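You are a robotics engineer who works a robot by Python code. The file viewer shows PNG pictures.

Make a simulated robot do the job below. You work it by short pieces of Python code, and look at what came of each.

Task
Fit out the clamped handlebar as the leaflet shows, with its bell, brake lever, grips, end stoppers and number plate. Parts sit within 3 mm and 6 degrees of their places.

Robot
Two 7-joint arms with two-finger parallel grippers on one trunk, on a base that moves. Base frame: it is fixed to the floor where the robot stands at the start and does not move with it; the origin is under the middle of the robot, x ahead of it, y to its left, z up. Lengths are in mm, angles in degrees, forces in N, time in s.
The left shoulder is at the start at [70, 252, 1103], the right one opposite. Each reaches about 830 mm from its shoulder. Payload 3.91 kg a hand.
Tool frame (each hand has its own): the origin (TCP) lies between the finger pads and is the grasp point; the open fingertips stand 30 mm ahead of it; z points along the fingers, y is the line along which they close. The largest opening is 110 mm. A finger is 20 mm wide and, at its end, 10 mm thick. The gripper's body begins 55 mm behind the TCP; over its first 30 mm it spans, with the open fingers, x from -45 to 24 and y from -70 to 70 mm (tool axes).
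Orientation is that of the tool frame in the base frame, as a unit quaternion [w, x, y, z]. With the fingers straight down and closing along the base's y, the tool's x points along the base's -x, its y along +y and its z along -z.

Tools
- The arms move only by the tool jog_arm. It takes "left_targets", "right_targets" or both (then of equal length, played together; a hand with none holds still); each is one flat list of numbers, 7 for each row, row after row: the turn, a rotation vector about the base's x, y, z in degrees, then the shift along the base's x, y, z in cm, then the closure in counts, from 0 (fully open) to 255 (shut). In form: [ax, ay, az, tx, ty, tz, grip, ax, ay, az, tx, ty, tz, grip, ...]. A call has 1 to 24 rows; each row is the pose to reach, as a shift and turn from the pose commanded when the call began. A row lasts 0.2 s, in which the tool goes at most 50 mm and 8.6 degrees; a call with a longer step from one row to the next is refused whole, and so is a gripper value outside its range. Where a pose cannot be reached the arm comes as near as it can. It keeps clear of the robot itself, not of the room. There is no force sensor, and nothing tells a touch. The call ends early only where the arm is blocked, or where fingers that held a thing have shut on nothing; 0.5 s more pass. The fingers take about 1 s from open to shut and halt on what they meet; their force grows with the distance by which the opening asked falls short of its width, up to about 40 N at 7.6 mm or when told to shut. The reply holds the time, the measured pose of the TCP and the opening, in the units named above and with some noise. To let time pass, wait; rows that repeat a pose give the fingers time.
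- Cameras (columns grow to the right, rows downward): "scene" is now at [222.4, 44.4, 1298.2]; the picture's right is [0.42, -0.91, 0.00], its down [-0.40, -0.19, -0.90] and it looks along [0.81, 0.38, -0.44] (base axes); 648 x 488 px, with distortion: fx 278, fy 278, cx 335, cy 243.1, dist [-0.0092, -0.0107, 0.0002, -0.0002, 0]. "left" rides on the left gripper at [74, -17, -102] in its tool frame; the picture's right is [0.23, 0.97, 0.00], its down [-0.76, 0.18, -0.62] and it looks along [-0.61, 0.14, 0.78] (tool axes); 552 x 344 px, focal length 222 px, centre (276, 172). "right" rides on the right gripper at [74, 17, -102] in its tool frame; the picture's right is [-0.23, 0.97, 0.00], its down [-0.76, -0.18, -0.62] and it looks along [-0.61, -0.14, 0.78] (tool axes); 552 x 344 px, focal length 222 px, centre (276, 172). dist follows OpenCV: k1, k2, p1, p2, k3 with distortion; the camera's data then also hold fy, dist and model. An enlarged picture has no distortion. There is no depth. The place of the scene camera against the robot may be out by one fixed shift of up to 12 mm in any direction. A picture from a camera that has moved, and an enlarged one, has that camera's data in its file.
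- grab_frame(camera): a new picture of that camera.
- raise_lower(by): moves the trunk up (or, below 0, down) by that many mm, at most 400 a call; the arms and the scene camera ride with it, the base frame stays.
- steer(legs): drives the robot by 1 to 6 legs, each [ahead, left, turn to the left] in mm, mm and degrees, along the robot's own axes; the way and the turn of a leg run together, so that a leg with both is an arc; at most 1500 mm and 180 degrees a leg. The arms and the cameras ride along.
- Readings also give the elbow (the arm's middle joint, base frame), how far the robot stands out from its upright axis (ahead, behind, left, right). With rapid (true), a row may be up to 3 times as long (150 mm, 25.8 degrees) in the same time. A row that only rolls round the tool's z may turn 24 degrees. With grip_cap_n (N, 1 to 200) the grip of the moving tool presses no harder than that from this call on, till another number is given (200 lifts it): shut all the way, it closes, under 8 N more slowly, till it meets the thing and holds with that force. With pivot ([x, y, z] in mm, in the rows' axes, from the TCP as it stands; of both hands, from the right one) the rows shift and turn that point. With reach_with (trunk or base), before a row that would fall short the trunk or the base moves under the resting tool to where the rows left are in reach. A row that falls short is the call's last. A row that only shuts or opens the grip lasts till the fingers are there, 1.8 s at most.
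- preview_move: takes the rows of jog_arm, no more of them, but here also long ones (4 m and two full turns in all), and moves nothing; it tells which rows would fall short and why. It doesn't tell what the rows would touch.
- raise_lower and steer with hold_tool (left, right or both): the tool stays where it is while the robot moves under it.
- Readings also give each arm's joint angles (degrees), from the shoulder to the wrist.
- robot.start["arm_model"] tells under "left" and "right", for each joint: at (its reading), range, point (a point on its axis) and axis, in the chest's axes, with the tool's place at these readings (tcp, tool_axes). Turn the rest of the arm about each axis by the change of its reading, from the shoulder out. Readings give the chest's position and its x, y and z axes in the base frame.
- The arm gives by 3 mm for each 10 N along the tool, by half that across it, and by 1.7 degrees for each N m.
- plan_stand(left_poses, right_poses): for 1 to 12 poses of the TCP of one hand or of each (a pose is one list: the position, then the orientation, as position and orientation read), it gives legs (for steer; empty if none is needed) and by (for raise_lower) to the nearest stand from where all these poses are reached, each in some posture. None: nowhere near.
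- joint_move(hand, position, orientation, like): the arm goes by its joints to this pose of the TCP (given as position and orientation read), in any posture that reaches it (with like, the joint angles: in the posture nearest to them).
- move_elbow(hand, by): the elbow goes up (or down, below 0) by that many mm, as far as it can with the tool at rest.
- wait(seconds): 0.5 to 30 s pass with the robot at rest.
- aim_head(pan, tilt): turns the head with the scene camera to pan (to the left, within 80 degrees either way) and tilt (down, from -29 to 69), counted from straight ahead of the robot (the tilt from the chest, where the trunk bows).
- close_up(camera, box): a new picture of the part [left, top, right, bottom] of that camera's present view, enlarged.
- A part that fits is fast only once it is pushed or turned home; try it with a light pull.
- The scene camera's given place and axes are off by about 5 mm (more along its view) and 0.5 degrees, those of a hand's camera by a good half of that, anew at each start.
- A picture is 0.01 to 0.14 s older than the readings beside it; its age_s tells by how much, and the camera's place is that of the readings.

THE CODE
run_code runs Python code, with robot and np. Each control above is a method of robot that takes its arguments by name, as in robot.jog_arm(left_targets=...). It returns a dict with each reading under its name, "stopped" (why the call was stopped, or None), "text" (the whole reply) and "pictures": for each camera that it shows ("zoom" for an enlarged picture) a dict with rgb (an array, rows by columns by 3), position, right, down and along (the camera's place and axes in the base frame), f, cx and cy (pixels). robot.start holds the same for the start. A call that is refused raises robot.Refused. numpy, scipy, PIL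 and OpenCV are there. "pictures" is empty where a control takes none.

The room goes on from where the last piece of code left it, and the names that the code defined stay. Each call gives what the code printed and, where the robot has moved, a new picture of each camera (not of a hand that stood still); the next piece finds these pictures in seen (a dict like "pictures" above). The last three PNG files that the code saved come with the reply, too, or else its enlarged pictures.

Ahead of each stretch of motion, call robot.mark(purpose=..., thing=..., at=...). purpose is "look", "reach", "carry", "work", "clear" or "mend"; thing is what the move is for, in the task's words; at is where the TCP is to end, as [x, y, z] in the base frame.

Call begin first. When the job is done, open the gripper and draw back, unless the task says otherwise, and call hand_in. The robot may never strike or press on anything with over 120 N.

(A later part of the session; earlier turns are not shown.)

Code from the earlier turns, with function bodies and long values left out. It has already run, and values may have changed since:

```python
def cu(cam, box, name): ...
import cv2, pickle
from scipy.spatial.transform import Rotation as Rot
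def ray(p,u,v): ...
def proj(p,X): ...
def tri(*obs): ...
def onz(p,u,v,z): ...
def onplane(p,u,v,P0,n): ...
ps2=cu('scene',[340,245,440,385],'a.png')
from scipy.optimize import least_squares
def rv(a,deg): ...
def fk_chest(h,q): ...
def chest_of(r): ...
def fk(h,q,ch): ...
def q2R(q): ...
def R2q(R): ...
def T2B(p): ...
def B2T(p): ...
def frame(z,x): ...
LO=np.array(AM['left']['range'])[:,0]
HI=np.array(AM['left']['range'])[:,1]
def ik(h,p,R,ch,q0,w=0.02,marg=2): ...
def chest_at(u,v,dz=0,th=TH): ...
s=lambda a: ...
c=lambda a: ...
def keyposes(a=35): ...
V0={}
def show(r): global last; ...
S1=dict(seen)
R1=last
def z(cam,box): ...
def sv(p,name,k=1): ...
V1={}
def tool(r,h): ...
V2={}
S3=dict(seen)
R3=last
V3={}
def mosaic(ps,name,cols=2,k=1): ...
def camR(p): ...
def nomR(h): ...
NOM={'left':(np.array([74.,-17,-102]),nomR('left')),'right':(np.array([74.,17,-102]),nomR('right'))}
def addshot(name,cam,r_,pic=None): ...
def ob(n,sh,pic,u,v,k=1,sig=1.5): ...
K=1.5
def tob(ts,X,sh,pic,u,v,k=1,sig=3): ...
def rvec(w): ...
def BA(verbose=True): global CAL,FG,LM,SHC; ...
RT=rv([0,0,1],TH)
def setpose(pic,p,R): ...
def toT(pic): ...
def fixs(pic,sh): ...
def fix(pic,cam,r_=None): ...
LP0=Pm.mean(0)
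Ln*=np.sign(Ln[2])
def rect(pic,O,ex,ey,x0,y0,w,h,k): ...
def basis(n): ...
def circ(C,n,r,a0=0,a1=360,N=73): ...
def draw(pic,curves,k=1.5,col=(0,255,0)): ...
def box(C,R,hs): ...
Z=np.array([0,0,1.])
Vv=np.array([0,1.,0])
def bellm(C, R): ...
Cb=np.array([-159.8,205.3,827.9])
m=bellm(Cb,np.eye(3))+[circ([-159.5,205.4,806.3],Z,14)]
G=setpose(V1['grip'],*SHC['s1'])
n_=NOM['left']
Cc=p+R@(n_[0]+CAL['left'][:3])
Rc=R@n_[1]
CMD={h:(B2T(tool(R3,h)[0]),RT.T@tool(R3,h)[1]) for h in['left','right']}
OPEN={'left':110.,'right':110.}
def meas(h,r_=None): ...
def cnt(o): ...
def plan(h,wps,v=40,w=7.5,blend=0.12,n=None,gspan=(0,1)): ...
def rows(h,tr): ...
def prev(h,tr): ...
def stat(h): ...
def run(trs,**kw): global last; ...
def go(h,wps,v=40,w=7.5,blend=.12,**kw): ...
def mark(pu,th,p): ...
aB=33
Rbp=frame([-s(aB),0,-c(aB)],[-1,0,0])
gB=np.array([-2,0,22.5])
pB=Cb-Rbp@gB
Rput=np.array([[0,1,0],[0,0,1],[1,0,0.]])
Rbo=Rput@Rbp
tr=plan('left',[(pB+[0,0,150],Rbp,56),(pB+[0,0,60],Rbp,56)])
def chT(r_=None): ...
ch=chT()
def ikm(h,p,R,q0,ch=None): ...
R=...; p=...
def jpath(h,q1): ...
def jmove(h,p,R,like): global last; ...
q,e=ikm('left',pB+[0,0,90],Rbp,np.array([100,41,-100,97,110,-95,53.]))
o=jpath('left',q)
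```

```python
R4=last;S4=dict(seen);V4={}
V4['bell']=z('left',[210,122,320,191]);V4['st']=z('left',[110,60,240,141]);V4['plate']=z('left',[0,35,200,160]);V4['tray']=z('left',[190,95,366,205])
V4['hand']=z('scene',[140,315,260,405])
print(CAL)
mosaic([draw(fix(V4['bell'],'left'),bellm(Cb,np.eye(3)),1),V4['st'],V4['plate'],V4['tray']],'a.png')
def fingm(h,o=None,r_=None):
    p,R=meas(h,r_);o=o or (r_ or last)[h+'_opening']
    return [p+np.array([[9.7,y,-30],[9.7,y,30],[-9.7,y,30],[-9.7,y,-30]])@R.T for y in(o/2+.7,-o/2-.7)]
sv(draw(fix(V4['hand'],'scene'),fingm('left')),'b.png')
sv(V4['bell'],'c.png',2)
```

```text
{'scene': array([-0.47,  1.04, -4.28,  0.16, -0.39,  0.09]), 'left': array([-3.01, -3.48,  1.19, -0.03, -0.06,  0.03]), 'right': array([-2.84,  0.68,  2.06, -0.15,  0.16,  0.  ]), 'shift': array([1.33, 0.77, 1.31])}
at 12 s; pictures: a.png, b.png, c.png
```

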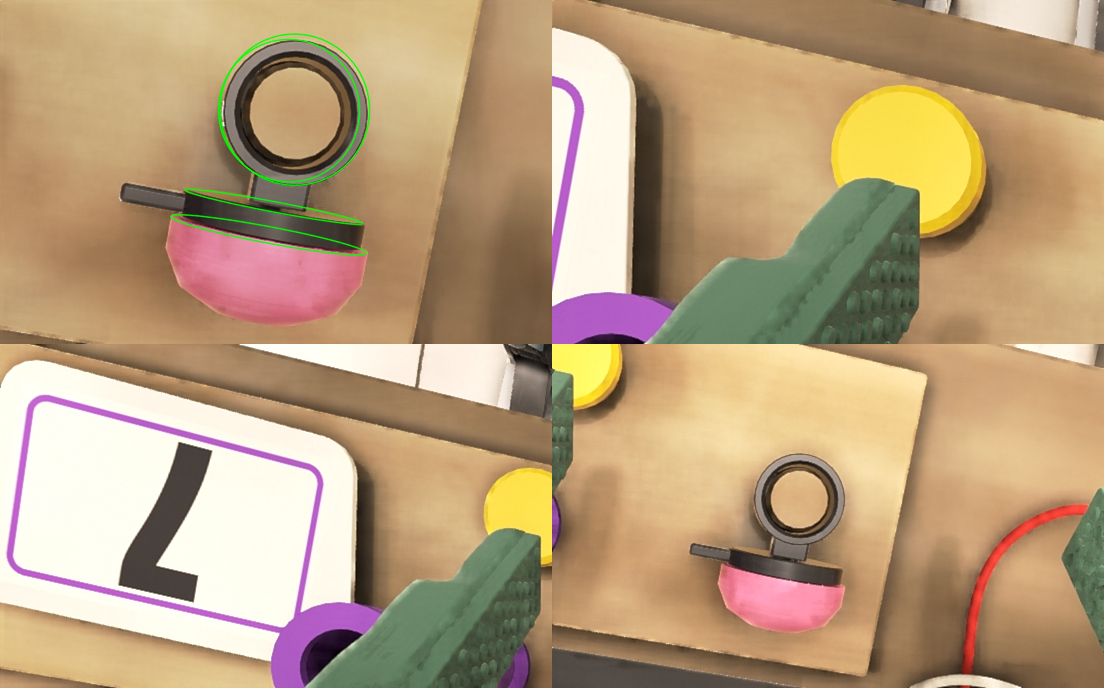

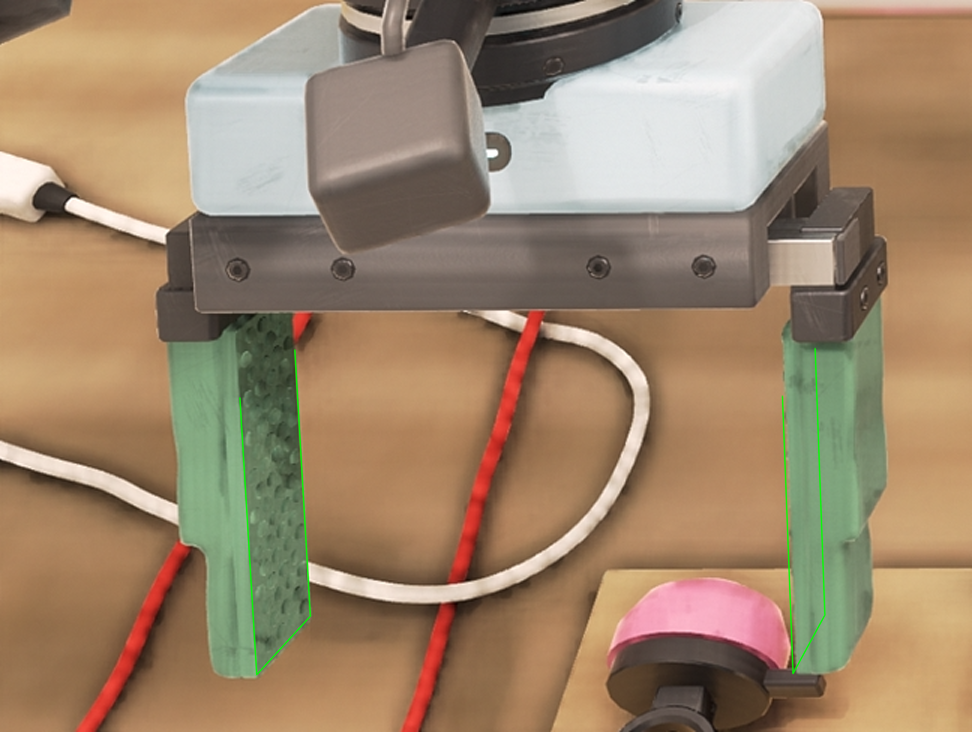

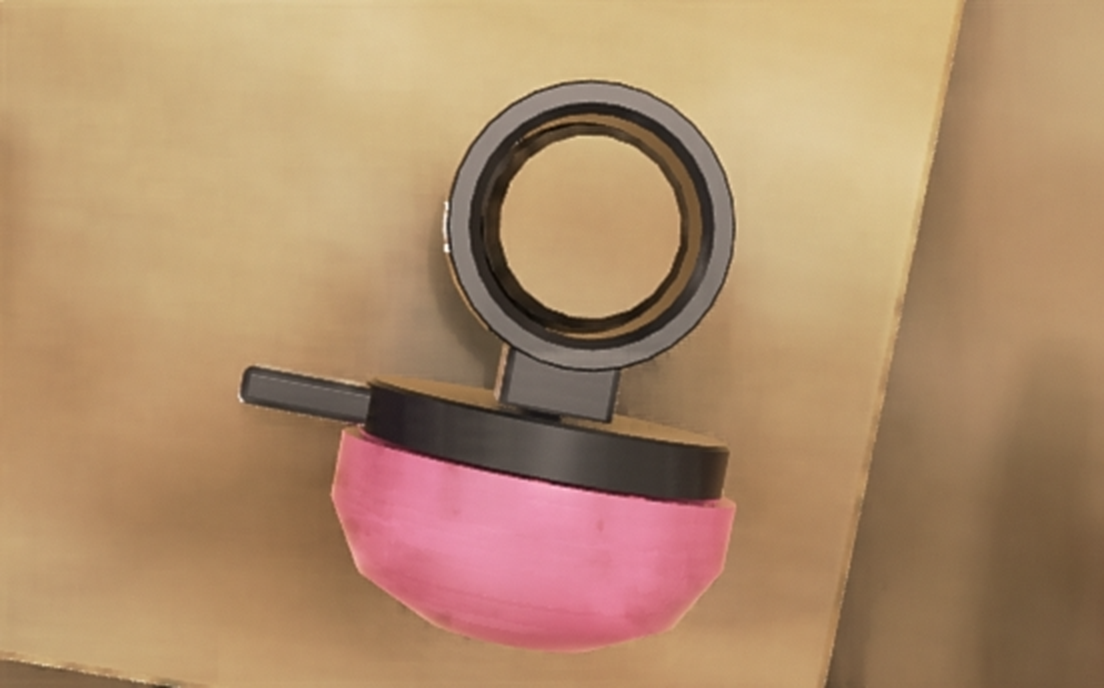

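```python
addshot('l4','left',R4)
ob('bring','l4',V4['bell'],592.5,225.5,2,3);ob('bpeg','l4',V4['bell'],590,227,2,3);ob('bthumb','l4',V4['bell'],242,384,2,3)
ob('stL','l4',V4['st'],906-552,160,1,3);ob('tFL','l4',V4['tray'],928-552,373-344,1,2);ob('tBL','l4',V4['tray'],868-552,676-344,1,2)
ob('7a','l4',V4['plate'],194,602-344);ob('7b','l4',V4['plate'],119,585-344);ob('7c','l4',V4['plate'],213,450-344)
tob('l4',[1,1,1],'s3',V4['hand'],257,677,K);tob('l4',[-1,1,1],'s3',V4['hand'],311,616,K);tob('l4',[1,-1,1],'s3',V4['hand'],792,673,K)
BA()
q=fixs(V4['bell'],'l4');zt=B2T(LM['bring'])[2]
print('OD',np.linalg.norm(onz(q,592/2,80/2,zt)-onz(q,592/2,371/2,zt)),'ID',np.linalg.norm(onz(q,592/2,114/2,zt-1)-onz(q,592/2,338/2,zt-1)))
a=onz(q,345/2,428/2,zt-6);b=onz(q,735/2,503/2,zt-6);print(a,b,np.degrees(np.arctan2(-(b-a)[0],(b-a)[1])))
a=onz(q,250/2,365/2,zt-2);b=onz(q,372/2,388/2,zt-2);print(a,b,np.degrees(np.arctan2(-(b-a)[0],(b-a)[1])))
def dia(q,a,b,X):
    o,d1=ray(q,*a);_,d2=ray(q,*b);n1=np.cross(d1,Vv);n2=np.cross(d2,Vv);n1/=np.linalg.norm(n1);n2/=np.linalg.norm(n2)
    return (np.array(X)-o)@n1,(np.array(X)-o)@n2
print(dia(fixs(V2['barL'],'s2'),(400/1.5,313/1.5),(400/1.5,433/1.5),[0,0,924.2]),dia(fixs(V1['Rbar'],'r1'),(300/1.5,252/1.5),(300/1.5,360/1.5),[0,0,924.2]))
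```

```text
{'scene': array([-0.57,  0.95, -4.21,  0.13, -0.39,  0.11]), 'left': array([-2.97, -3.37,  1.15, -0.03, -0.1 , -0.  ]), 'right': array([-2.88,  0.72,  2.07, -0.13,  0.15, -0.  ]), 'shift': array([1.41, 0.55, 1.32])} [-0.34  0.72 -0.03] [ 0.31  0.54 -0.01] cost 20.018972116853625
s0 [-0.22 -0.1  -0.29 -0.01  0.02 -0.02]
s1 [ 0.2  -0.09  0.36  0.01 -0.03  0.  ]
s2 [-0.08  0.14  0.37  0.01 -0.    0.01]
s3 [ 0.13  0.13 -0.39  0.01  0.01  0.01]
l0 [ 0.12  0.12  0.08  0.04 -0.04  0.02]
r0 [ 0.01  0.04  0.07  0.04 -0.05  0.02]
l1 [-0.06  0.07 -0.16  0.04  0.08 -0.02]
r1 [-0.05 -0.15 -0.07 -0.05  0.02 -0.01]
l4 [-0.03 -0.09  0.07 -0.08 -0.04  0.06]
7a [-137.8    18.1   826.61]
7b [-138.78   -5.03  826.75]
7c [-189.26   18.61  826.61]
bBL [ 30.71  49.17 808.5 ]
bBR [ 29.27 -49.93 809.31]
bFL [-28.19  49.01 808.01]
bFR [-28.57 -49.21 808.74]
bpeg [-159.31  205.39  833.02]
bring [-159.66  205.3   834.73]
bthumb [-136.68  173.48  828.11]
cL [ -5.52  65.86 929.62]
cR [ -5.57 -66.19 929.45]
eL [  0.01 227.71 924.25]
eR [   0.05 -227.83  923.68]
gL [-132.27  108.26  903.65]
gR [-129.05 -107.16  904.27]
lring [-134.77 -215.51  831.65]
ltip [-194.81 -215.15  915.45]
stL [-189.45  125.22  833.15]
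stR [-141.64 -165.09  833.09]
tBL [-99.14 245.39 805.73]
tBR [-100.92 -244.75  807.33]
tFL [-214.02  244.8   806.65]
tFR [-213.88 -245.    805.61]
OD 29.491471264449604 ID 22.802236022710627
[-133.91  184.26  828.73] [-133.51  226.35  828.73] -0.5427660119609604
[-138.82  173.75  832.73] [-138.78  186.27  832.73] -0.17154648917282436
(np.float64(-10.701315291017425), np.float64(11.297239778603721)) (np.float64(9.863746110046543), np.float64(-11.333012585616734))
at 12 s; pictures: none, as the robot has not moved
```

```python
Cb=np.array([-159.6,205.3,828.3]);gB=np.array([-2,0,24.5]);pB=Cb-Rbp@gB
mark('reach','bell',pB)
dv=np.array([1.0,.6,0])
go('left',[(pB-dv+[0,0,35],Rbp,52,20),(pB-dv,Rbp,46,15)])
def look(h,X,half=40,cams=None,r_=None):
    out=[]
    for cam in (cams or [h,'scene']):
        full=robot.grab_frame(camera=cam)['pictures'][cam];q=fix(full,cam);u,v=proj(q,X);dist=(np.array(X)-q['position'])@q['along']
        H,W=full['rgb'].shape[:2];hw=min(max(half/dist*q['f'],W/16),W/2);hh=hw*H/W
        u=np.clip(u,hw,W-hw);v=np.clip(v,hh,H-hh)
        raw=z(cam,[u-hw,v-hh,u+hw,v+hh]);q=fix(raw,cam);q['raw']=raw;out.append(q)
    return out
def bellm(C,R):
    C=np.array(C,float)
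    return [circ(C+6.3*R[:,2],R[:,2],14.75),circ(C-6.3*R[:,2],R[:,2],14.75),circ(C+20.5*R[:,0],R[:,0],19),circ(C+26.3*R[:,0],R[:,0],21)]
a,b=look('left',Cb+[10,0,0],50)
mosaic([draw(a,bellm(Cb,np.eye(3))+fingm('left'),1.4),draw(b,bellm(Cb,np.eye(3))+fingm('left'),1)],'a.png')
```

```text
left t 13.4 at [-148.97  204.69  850.7 ] dev [-0.04 -0.01  0.76] rot [ 0.19  0.09 -0.22] open 45.9 q [95.3, 37.4, -107.7, 89.5, 106.5, -85.6, 49.1] elbow [-221.  417. 1142.] chest [296.2, 205.5, 1218.6]
at 13 s; pictures: scene, left, a.png
```

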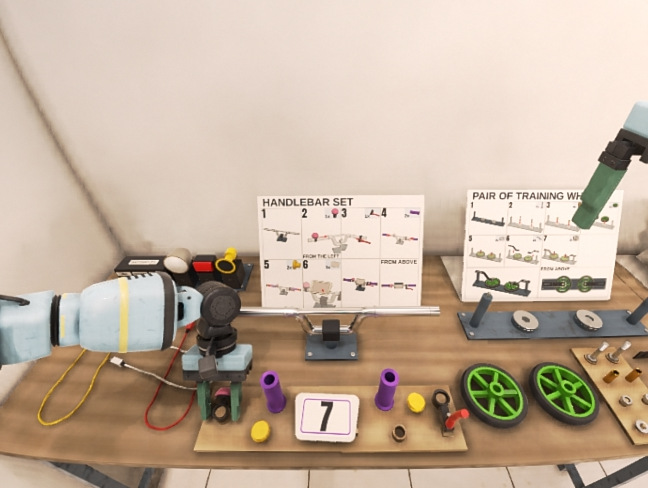

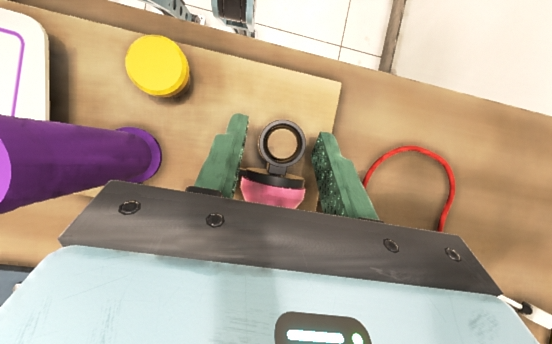

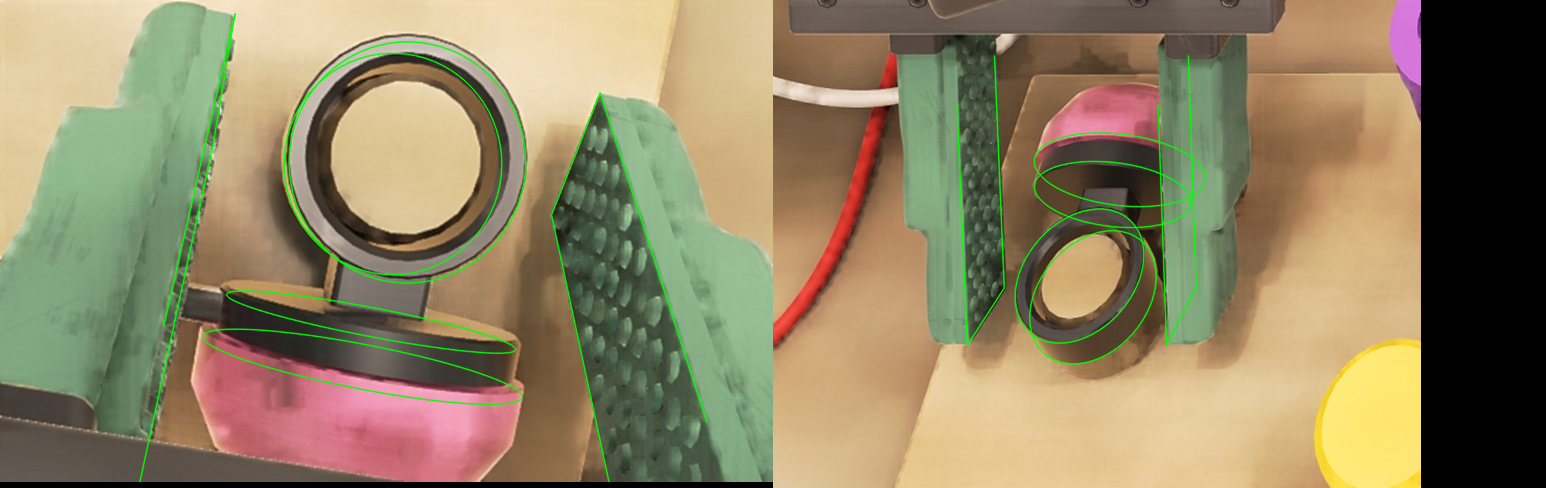

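```python
def grip(h,o,n=1,**kw): return run({h:[(CMD[h][0],CMD[h][1],o)]*n},**kw)
grip('left',0,grip_cap_n=22)
if 25<last['left_opening']<31:
    mark('carry','bell',np.array([0,104,924])-Rbo@gB)
    go('left',[(CMD['left'][0]+[0,0.4,35],None,0,12)])
a,b=look('left',Cb+[10,0,35],50)
p,R=meas('left');m=bellm(p+R@gB,R@Rbp.T)
mosaic([draw(a,m,1.4),draw(b,m,1)],'a.png')
```

```text
left t 14.5 at [-149.05  204.81  850.6 ] dev [-0.11  0.11  0.66] rot [ 0.08 -0.01  0.28] open 28.8 q [95.2, 37.5, -107.6, 89.5, 106.6, -85.5, 49.3] elbow [-224.  417. 1145.] chest [296.2, 205.6, 1218.6]
left t 15.9 at [-148.83  205.27  884.1 ] dev [ 0.1   0.17 -0.84] rot [ 0.08 -0.01  0.28] open 28.7 q [98.2, 39.5, -105.9, 93.0, 108.2, -88.6, 51.3] elbow [-226.  427. 1161.] chest [296.2, 205.5, 1218.6]
at 16 s; pictures: scene, left, a.png
```

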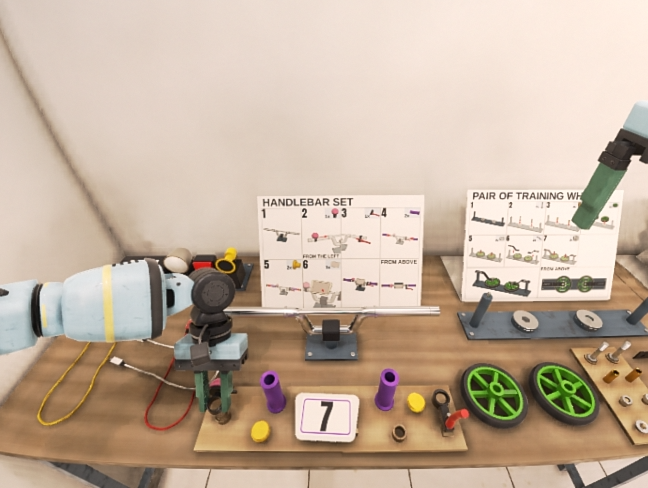

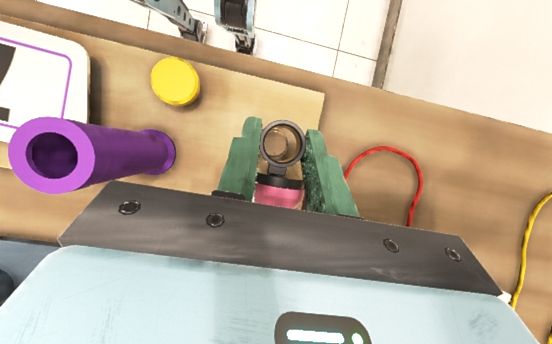

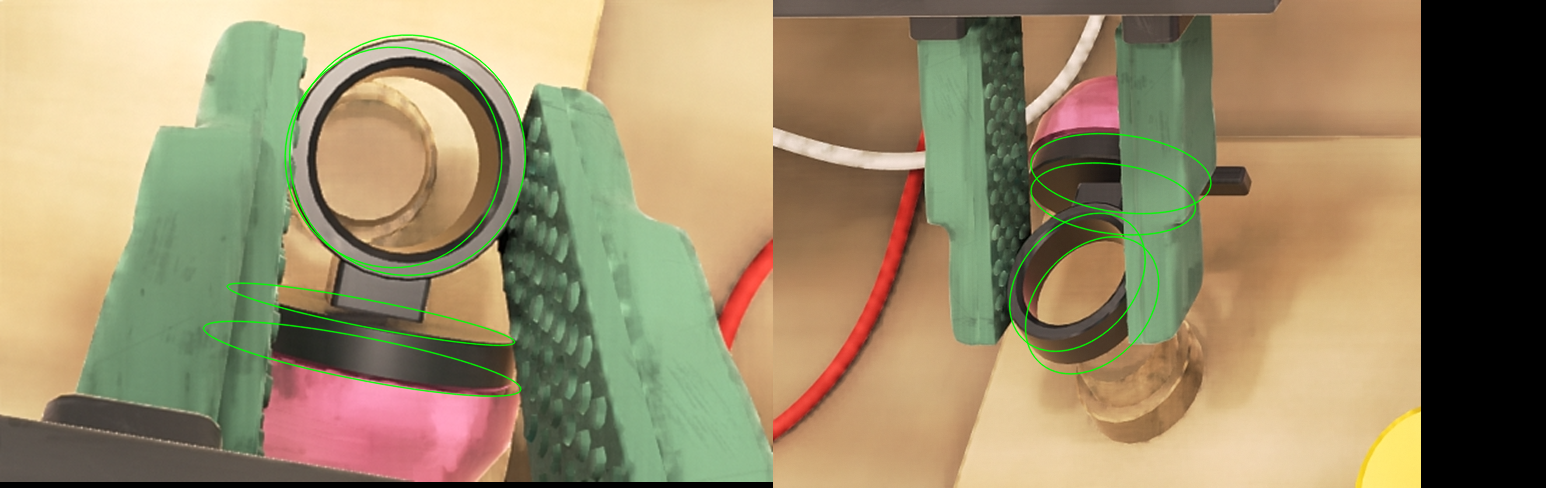

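```python
R5=last;V5={}
V5['grip']=z('left',[0,98,184,213]);V5['st']=z('left',[129,53,221,110])
def gpts(h,o):
    P=[]
    def bx(x0,x1,y0,y1,z0,z1,st=8):
        g=np.stack(np.meshgrid(*[np.linspace(a,b,max(2,int(abs(b-a)/st)+1)) for a,b in[(x0,x1),(y0,y1),(z0,z1)]]),-1).reshape(-1,3);P.append(g)
    for sg in(1,-1): bx(-10,10,sg*o/2,sg*(o/2+10),8,30,5);bx(-10,10,sg*o/2,sg*(o/2+15),-55,8,5)
    bx(-24,24,-57,57,-97,-55);bx(-45,-24,-30,30,-97,-55)
    for zz in range(-100,-150,-10): P.append(circ([0,0,zz],Z,40,N=25))
    d=np.random.RandomState(0).randn(300,3);P.append(np.array([0,0,-190])+55*d/np.linalg.norm(d,axis=1)[:,None])
    n=NOM[h];g=np.stack(np.meshgrid([-17,0,17],[-17,0,17],[-26,-12,2]),-1).reshape(-1,3);P.append(n[0]+g@n[1].T)
    return np.concatenate(P)
OBS={'bar':([0,-228,924],[0,228,924],11),'gL':([-132,108,806],[-132,108,904],16.5),'gR':([-129,-107,806],[-129,-107,904],16.5),
 'stL':([-189.5,125.2,806],[-189.5,125.2,833],16.5),'stR':([-141.6,-165,806],[-141.6,-165,833],16.5),'blade':([-180,-215,830],[-195,-215,916],7),
 'wheel':([-132,-323,800],[-132,-323,828],66),'post':([30,-312,800],[30,-312,925],13),'cup':([-190,-125,806],[-190,-125,825],13),'clamp':([0,0,800],[0,0,890],28)}
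def sdc(P,a,b,r):
    a=np.array(a,float);b=np.array(b,float);L=np.linalg.norm(b-a);d=(b-a)/L;t=(P-a)@d;rad=np.linalg.norm(P-a-t[:,None]*d,axis=1)-r;ax=np.maximum(-t,t-L)
    return np.where((rad>0)&(ax>0),np.hypot(rad,ax),np.maximum(rad,ax))
def clear(h,tr,held=None,o=None):
    best={};tr=[(CMD[h][0],CMD[h][1],OPEN[h])]+list(tr)
    for i in range(1,len(tr)):
      for f in(.33,.67,1):
        p=tr[i-1][0]*(1-f)+tr[i][0]*f;R=Rot.from_rotvec(f*Rot.from_matrix(tr[i][1]@tr[i-1][1].T).as_rotvec()).as_matrix()@tr[i-1][1]
        for tag,G in [('',gpts(h,o or tr[i-1][2]*(1-f)+tr[i][2]*f))]+([('*',held)] if held is not None else []):
            P=p+G@R.T
            ds={n:sdc(P,*c_).min() for n,c_ in OBS.items()}
            ds['table']=np.maximum(P[:,2]-800,-232-P[:,0]).min();ds['tray']=np.maximum.reduce([P[:,2]-806.5,-214-P[:,0],P[:,0]+99,np.abs(P[:,1])-245]).min();ds['leaf']=((P-LP0)@Ln).min()
            for n,d in ds.items():
                if d<best.get(tag+n,(1e9,))[0]: best[tag+n]=(round(float(d),1),i)
    print(len(tr)-1,'rows',{k:v for k,v in best.items() if v[0]<40});return min(v[0] for v in best.values())
q3=fixs(S3['scene'],'s3');q0=fixs(ps2,'s0');qr=fixs(S1['right'],'r1')
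print('post',tri((q3,488,295),(q0,587,73)),'wheel',tri((q3,496,389),(q0,568,323),(qr,287,27)))
gB=np.array([-1.9,0,24.5])
held=np.concatenate(bellm(gB,Rbp.T)+[circ(gB+40*Rbp.T[:,0],Rbp.T[:,0],12)])
pon=np.array([0,246,924.2])-Rbo@gB
Rmid=Rot.from_rotvec(0.55*Rot.from_matrix(Rput).as_rotvec()).as_matrix()@Rbp
tr=plan('left',[([-85,275,930],Rmid,0),(pon,Rbo,0)],w=8);m=clear('left',tr,held,29);prev('left',tr)
```

```text
post (array([  43.84, -354.25,  925.46]), [2.5, 2.5]) wheel (array([-123.83, -328.86,  835.3 ]), [2.6, 0.8, 2.8])
17 rows {'bar': (9.7, 17), 'gL': (38.0, 1), '*bar': (4.6, 15), '*tray': (36.7, 1)}
every row is in reach
at 16 s; pictures: scene, 095_zoom.png, 096_zoom.png
```

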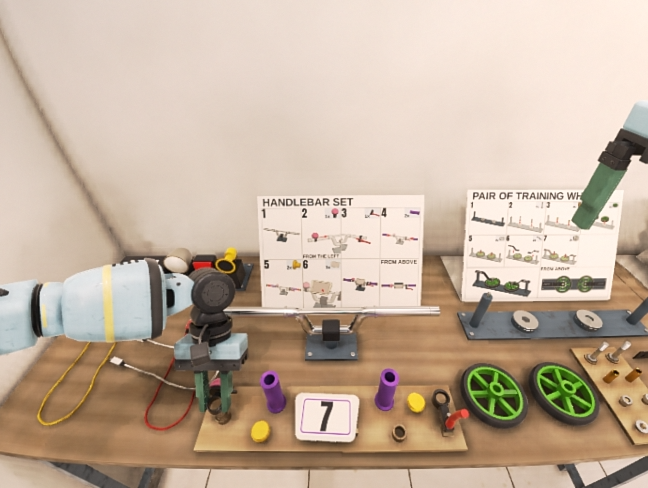

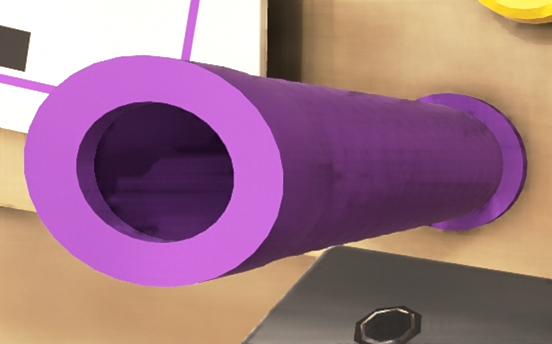

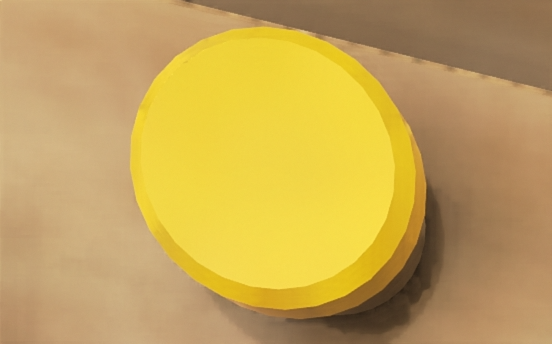

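```python
OBS['post']=([44,-354,800],[44,-354,935],14);OBS['wheel']=([-123,-329,800],[-123,-329,830],68)
pon=np.array([0,246,924.2])-Rbo@gB
tr=plan('left',[([-75,300,932],Rmid,0),(pon+[0,16,0],Rbo,0),(pon,Rbo,0,12)],w=8);m=clear('left',tr,held,29)
if m>5:
    run({'left':tr},grip_cap_n=32)
    a,b=look('left',[0,236,924],36)
    p,R=meas('left');m=bellm(p+R@gB,R@Rbp.T)[:2]+[circ([0,227.7,924.2],Vv,10.2)]
    mosaic([draw(a,m,1.6),draw(b,m,1.1)],'a.png');sv(a,'b.png',2);sv(b,'c.png',1.5)
```

```text
18 rows {'bar': (9.8, 18), 'gL': (38.4, 1), '*bar': (9.7, 18), '*tray': (36.8, 1)}
left t 20.1 at [ -0.47 266.99 935.8 ] dev [-0.47 -0.6  -0.15] rot [-0.01 -0.06 -0.19] open 28.2 q [80.2, 52.8, -76.0, 70.0, 136.8, -68.7, -92.4] elbow [-292.  487. 1114.] chest [296.3, 205.6, 1218.4]
at 20 s; pictures: scene, left, a.png, b.png, c.png
```

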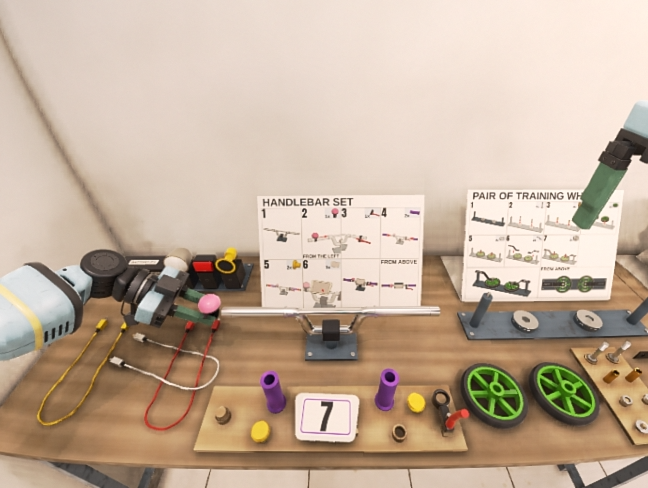

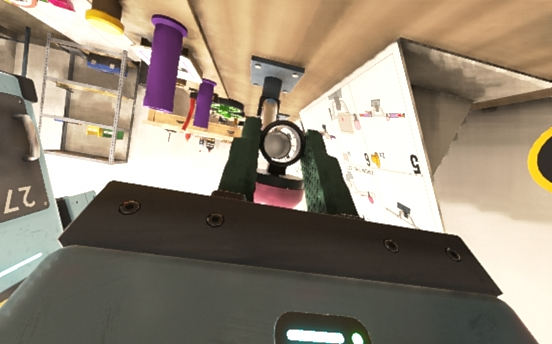

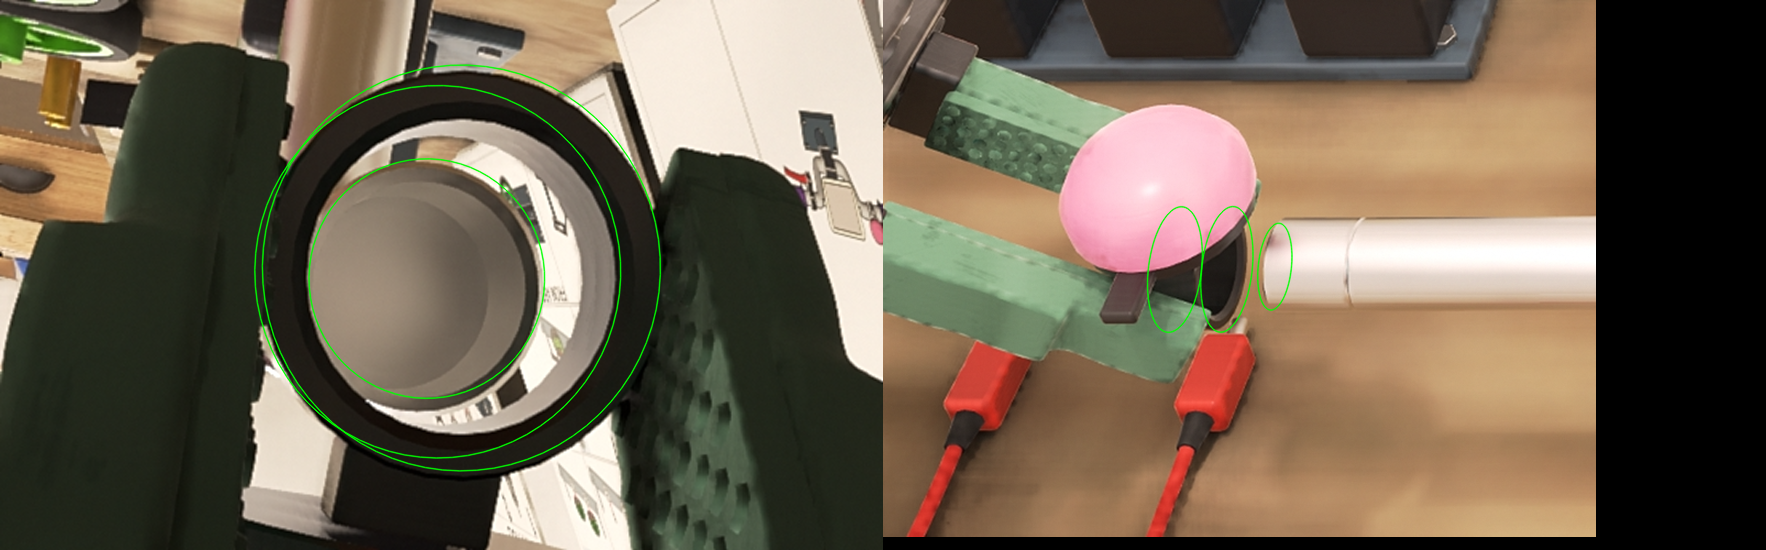

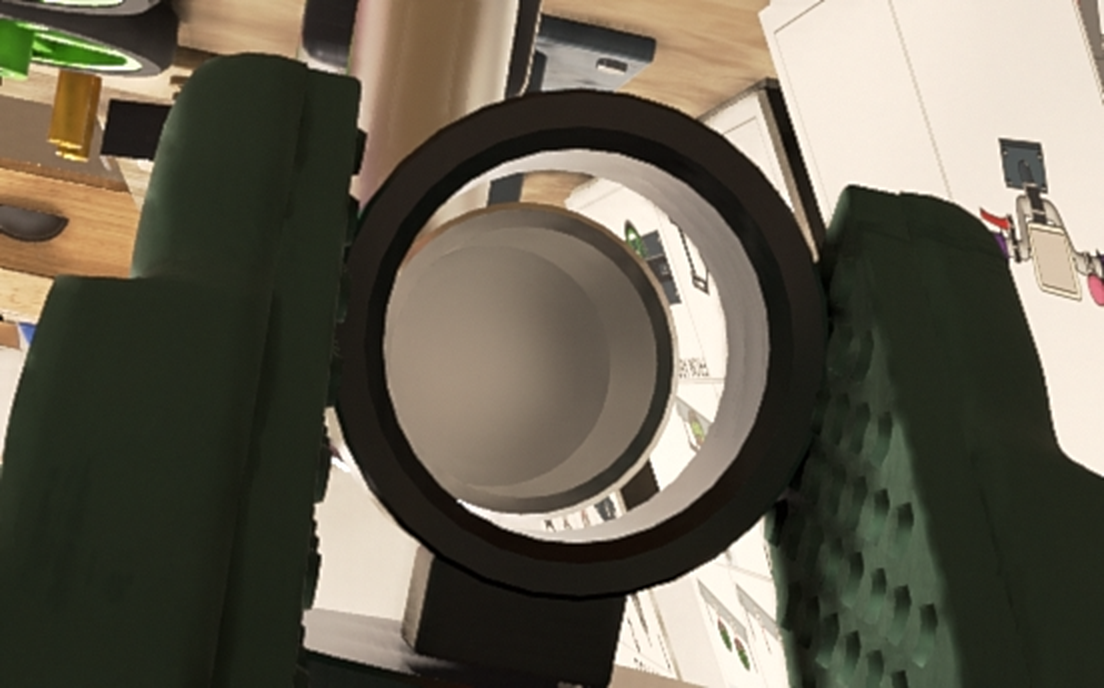

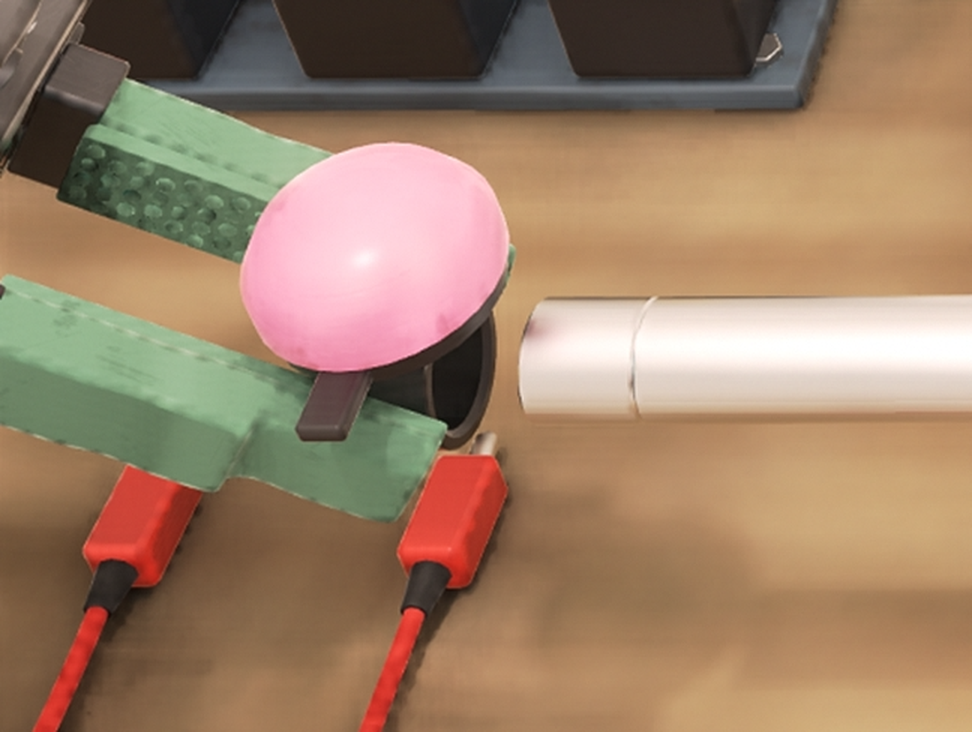

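```python
R6=last;V6={'end':a['raw']}
def onv(q,u,v,vv,k=1): return onplane(q,u/k,v/k,[0,vv,0],Vv)
def cfit(P):
    P=np.array(P);A=np.c_[2*P,np.ones(len(P))];x=np.linalg.lstsq(A,(P**2).sum(1),rcond=None)[0];return x[:2],np.sqrt(x[2]+x[:2]@x[:2])
def cv_(q,pts,vv,k=1): return cfit([onv(q,u,v,vv,k)[[0,2]] for u,v in pts])
print('ring out',cv_(a,[(582,89),(829,340),(580,600),(333,370),(420,150),(430,548),(740,145),(745,535)],253,2))
print('ring in',cv_(a,[(577,149),(768,345),(577,543),(385,345)],252,2))
print('ring in far',cv_(a,[(540,171),(727,350),(555,530),(660,215),(680,470)],241.5,2))
print('bar',cv_(a,[(525,203),(677,362),(525,519),(425,240),(620,237),(630,475)],227,2))
V6['base']=z('left',[232,45,324,102]);V6['grip']=z('left',[70,0,254,115])
mosaic([V6['base'],V6['grip']],'a.png',k=1.5)
```

```text
ring out (array([ -0.37, 924.58]), np.float64(14.687528593037584))
ring in (array([ -0.54, 924.65]), np.float64(11.384918436530306))
ring in far (array([ -0.7 , 924.79]), np.float64(11.184210827638976))
bar (array([ -0.45, 925.17]), np.float64(10.782208808382768))
at 20 s; pictures: a.png
```

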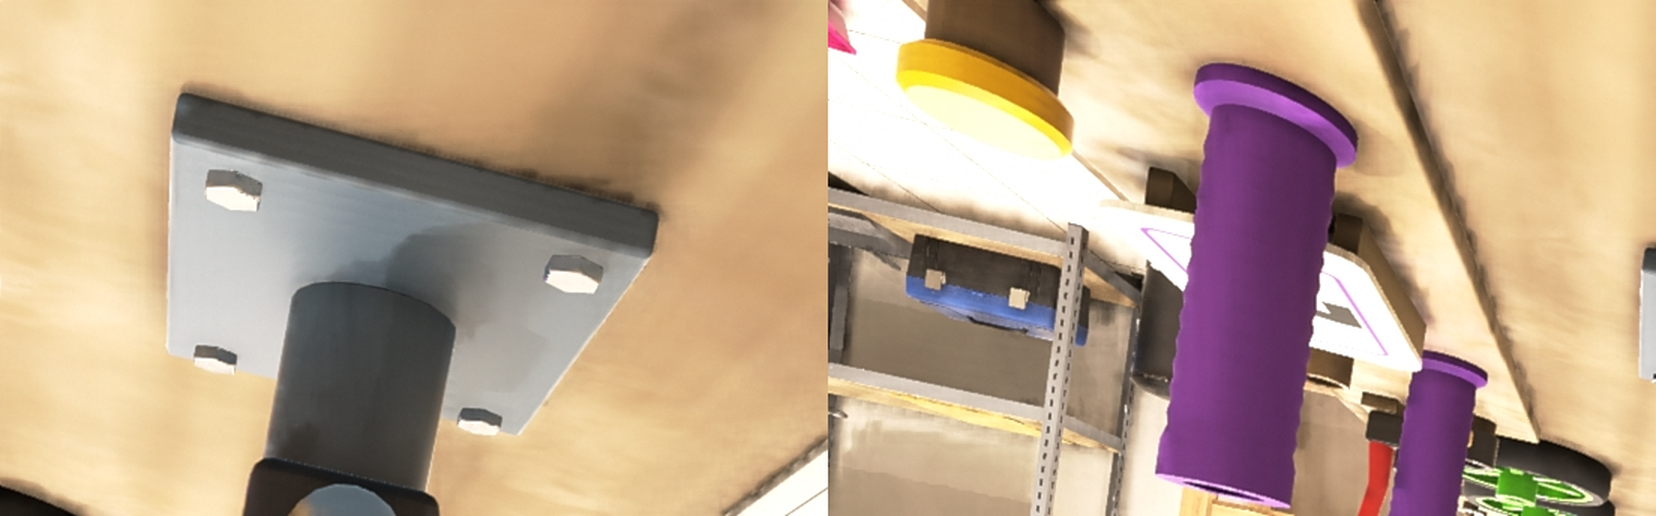

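```python
addshot('l6','left',R6);addshot('l5','left',R5)
ob('eL','l6',V6['end'],521,361,2,3)
ob('bFL','l6',V6['base'],233,198,K,2);ob('bBL','l6',V6['base'],572,281,K,2);ob('bFR','l6',V6['base'],215,366,K,2);ob('bBR','l6',V6['base'],478,427,K,2)
ob('stL','l6',V6['grip'],983-828,121,K,2);ob('gL','l6',V6['grip'],1224-828,490,K,2)
ob('stL','l5',V5['st'],270,164,1,5);ob('gL','l5',V5['grip'],157,171,1,5)
BA()
q=fixs(V3['barL'],'s3');print('collar',[onplane(q,u,240,[-8,0,934],[-.63,0,.77]) for u in(499,514,127,61)])
q=fixs(V3['barR'],'s3');print('collar',[onplane(q,u-648,237,[-8,0,934],[-.63,0,.77]) for u in(805,790,1180,1245)])
p0=CMD['left'][0]+[0.1,0,0.5]
go('left',[(p0+[0,-8,0],None,0,6),(p0+[0,-24,0],None,0,5)])
a,b=look('left',[0,222,924],36)
mosaic([draw(a,[],1.4),b],'a.png')
```

```text
{'scene': array([-0.46,  0.78, -4.26,  0.15, -0.39,  0.11]), 'left': array([-2.99, -3.08,  0.8 ,  0.07, -0.2 ,  0.02]), 'right': array([-2.81,  0.52,  1.81, -0.09,  0.22,  0.  ]), 'shift': array([1.17, 0.62, 1.2 ])} [-0.32  0.79 -0.04] [ 0.7   0.65 -0.01] cost 25.539019636539436
s0 [-0.22  0.03 -0.17  0.    0.02 -0.01]
s1 [ 0.26 -0.21  0.31  0.01 -0.02 -0.01]
s2 [-0.03  0.13  0.34  0.01 -0.    0.01]
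s3 [ 0.03  0.14 -0.44  0.01  0.01  0.01]
l0 [ 0.22  0.09  0.15  0.04 -0.12  0.04]
r0 [ 0.01  0.06  0.09  0.05 -0.05  0.03]
l1 [ 0.01  0.08 -0.18  0.02  0.03 -0.02]
r1 [-0.09 -0.2  -0.04 -0.05  0.03  0.  ]
l4 [-0.33 -0.44  0.27 -0.15  0.    0.05]
l6 [ 0.05  0.04 -0.25  0.1  -0.03  0.02]
l5 [ 0.12  0.32 -0.06  0.01  0.01  0.01]
7a [-138.54   17.92  828.11]
7b [-139.54   -5.16  828.3 ]
7c [-189.89   18.41  828.15]
bBL [ 28.62  48.93 810.82]
bBR [ 28.3  -49.79 810.63]
bFL [-29.61  48.63 810.45]
bFR [-29.65 -49.25 810.58]
bpeg [-160.01  204.77  834.49]
bring [-160.36  204.68  836.18]
bthumb [-137.44  172.92  829.62]
cL [ -6.67  65.55 930.99]
cR [ -6.68 -66.14 930.81]
eL [ -0.65 227.09 924.92]
eR [  -0.68 -227.54  924.73]
gL [-133.91  107.58  905.86]
gR [-129.78 -107.02  905.57]
lring [-135.39 -215.16  833.03]
ltip [-195.3  -214.81  916.61]
stL [-190.24  124.72  835.04]
stR [-142.31 -164.83  834.55]
tBL [-100.05  244.56  807.29]
tBR [-101.64 -244.31  808.85]
tFL [-214.53  244.07  808.06]
tFR [-214.32 -244.61  807.02]
collar [array([ -8.05,  96.37, 933.96]), array([ -8.07,  91.95, 933.94]), array([ -7.61, 206.03, 934.32]), array([ -7.53, 225.5 , 934.39])]
collar [array([ -8.17, -96.99, 933.86]), array([ -8.15, -92.57, 933.88]), array([  -8.62, -207.31,  933.5 ]), array([  -8.69, -226.43,  933.43])]
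left t 21.7 at [ -0.07 243.15 935.6 ] dev [-0.17 -0.43 -0.85] rot [ 0.04 -0.03 -0.12] open 28.2 q [80.0, 51.6, -75.9, 72.5, 135.4, -66.0, -89.7] elbow [-288.  482. 1112.] chest [296.3, 205.6, 1218.4]
at 22 s; pictures: scene, left, a.png
```

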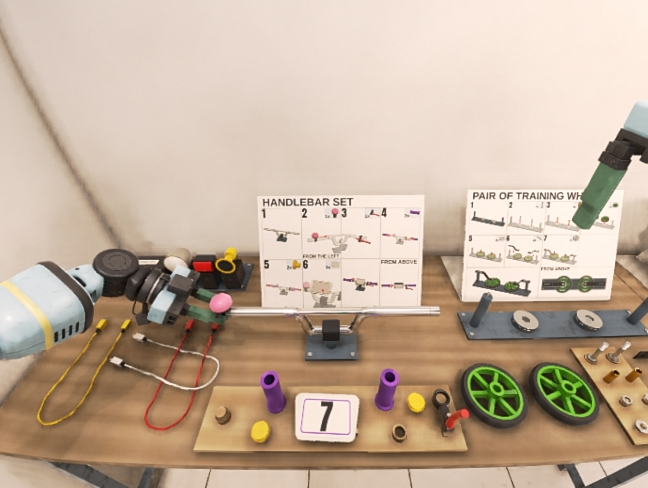

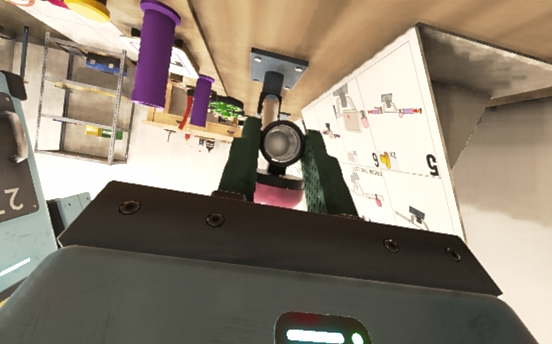

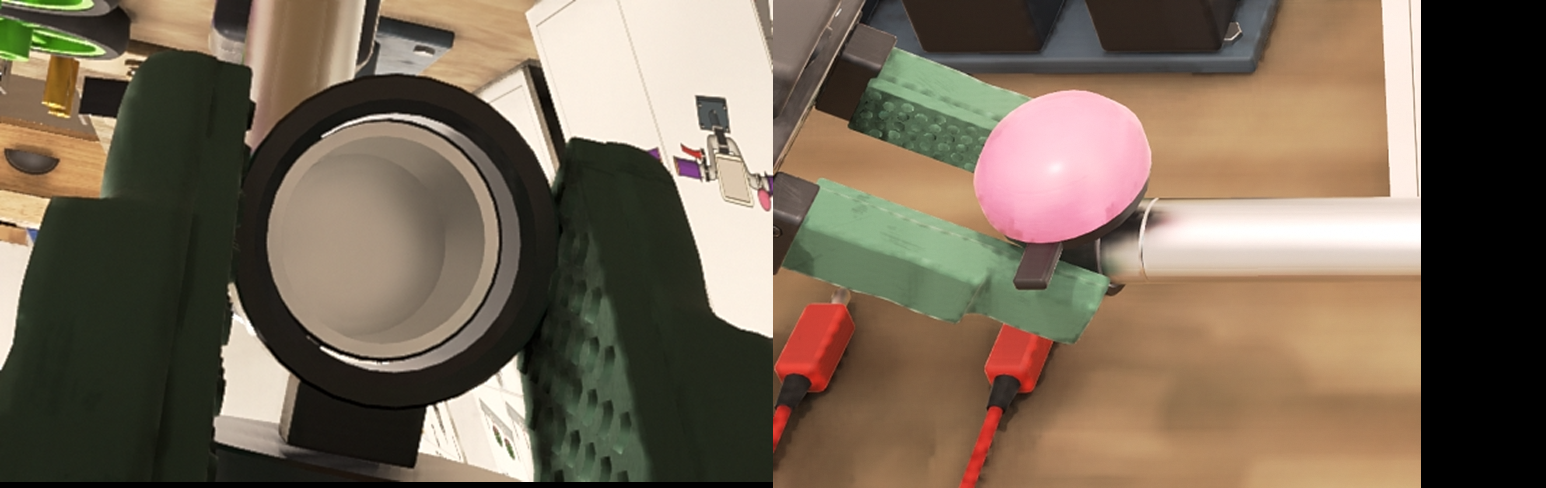

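```python
p0=CMD['left'][0].copy()
go('left',[(p0+[0,-108,0],None,0,16)])
a,b=look('left',[0,112,930],36)
c_,=look('left',[0,190,930],110,['scene'])
mosaic([b,c_],'a.png')
```

```text
left t 23.8 at [ -1.18 135.81 936.4 ] dev [-1.28  0.22 -0.05] rot [ 0.03 -0.11 -0.27] open 28.2 q [82.4, 44.1, -80.5, 79.9, 130.8, -53.7, -79.2] elbow [-258.  451. 1110.] chest [296.1, 205.5, 1218.9]
at 24 s; pictures: scene, left, a.png
```

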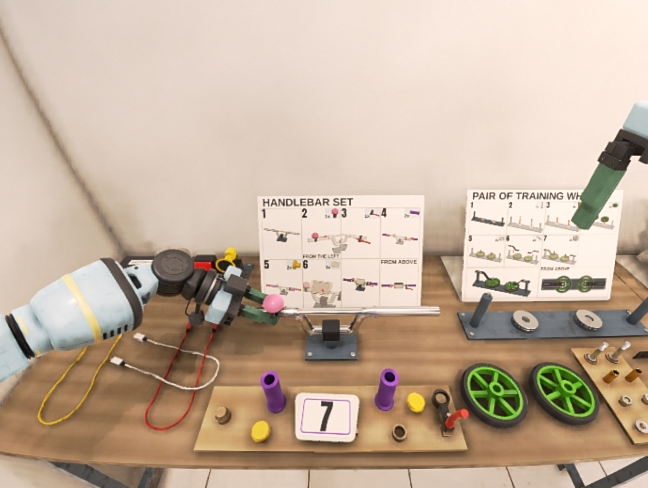

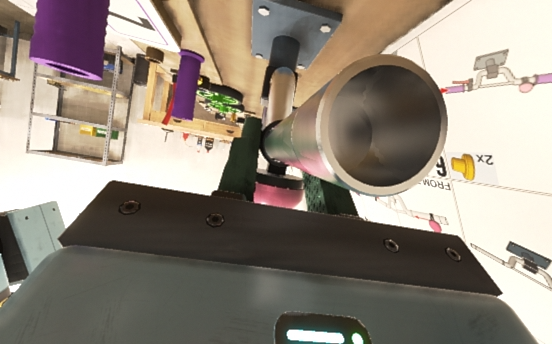

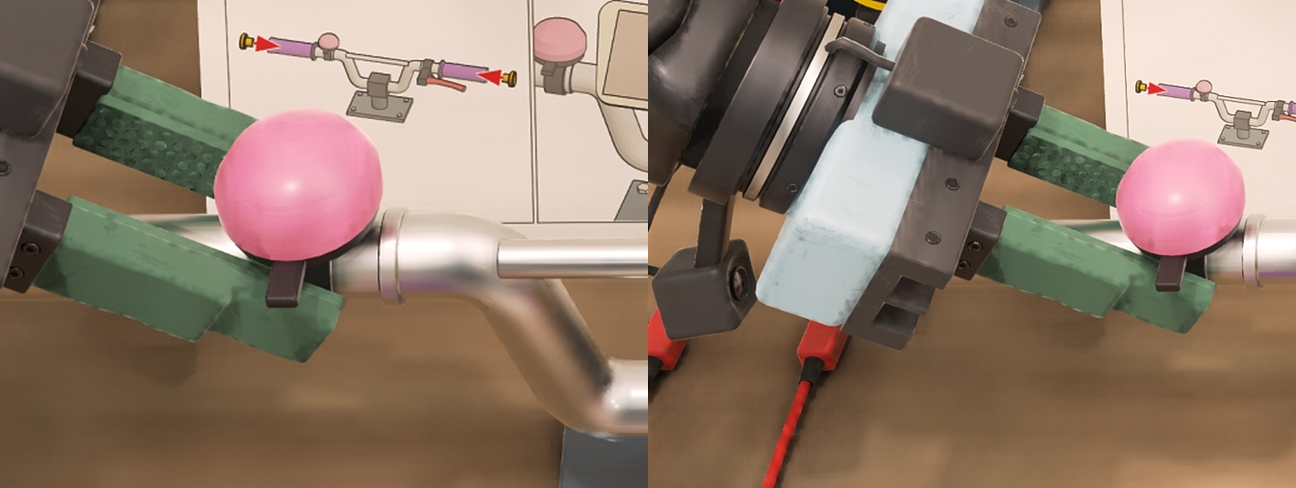

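```python
p0=CMD['left'][0].copy()
mark('work','bell',p0+[0,-13,0])
go('left',[(p0+[-.4,-9,0],None,0,5),(p0+[-.4,-17,0],None,0,2.5)],grip_cap_n=200)
a,b=look('left',[0,112,930],36)
sv(b,'a.png',2)
```

```text
left t 25.4 at [ -0.97 123.73 936.  ] dev [-0.67  5.15 -0.45] rot [ 0.2  -0.15  0.02] open 28.1 q [82.5, 42.8, -80.7, 80.1, 129.6, -52.7, -77.6] elbow [-256.  443. 1104.] chest [296.8, 207.1, 1219.6]
at 25 s; pictures: scene, left, a.png
```

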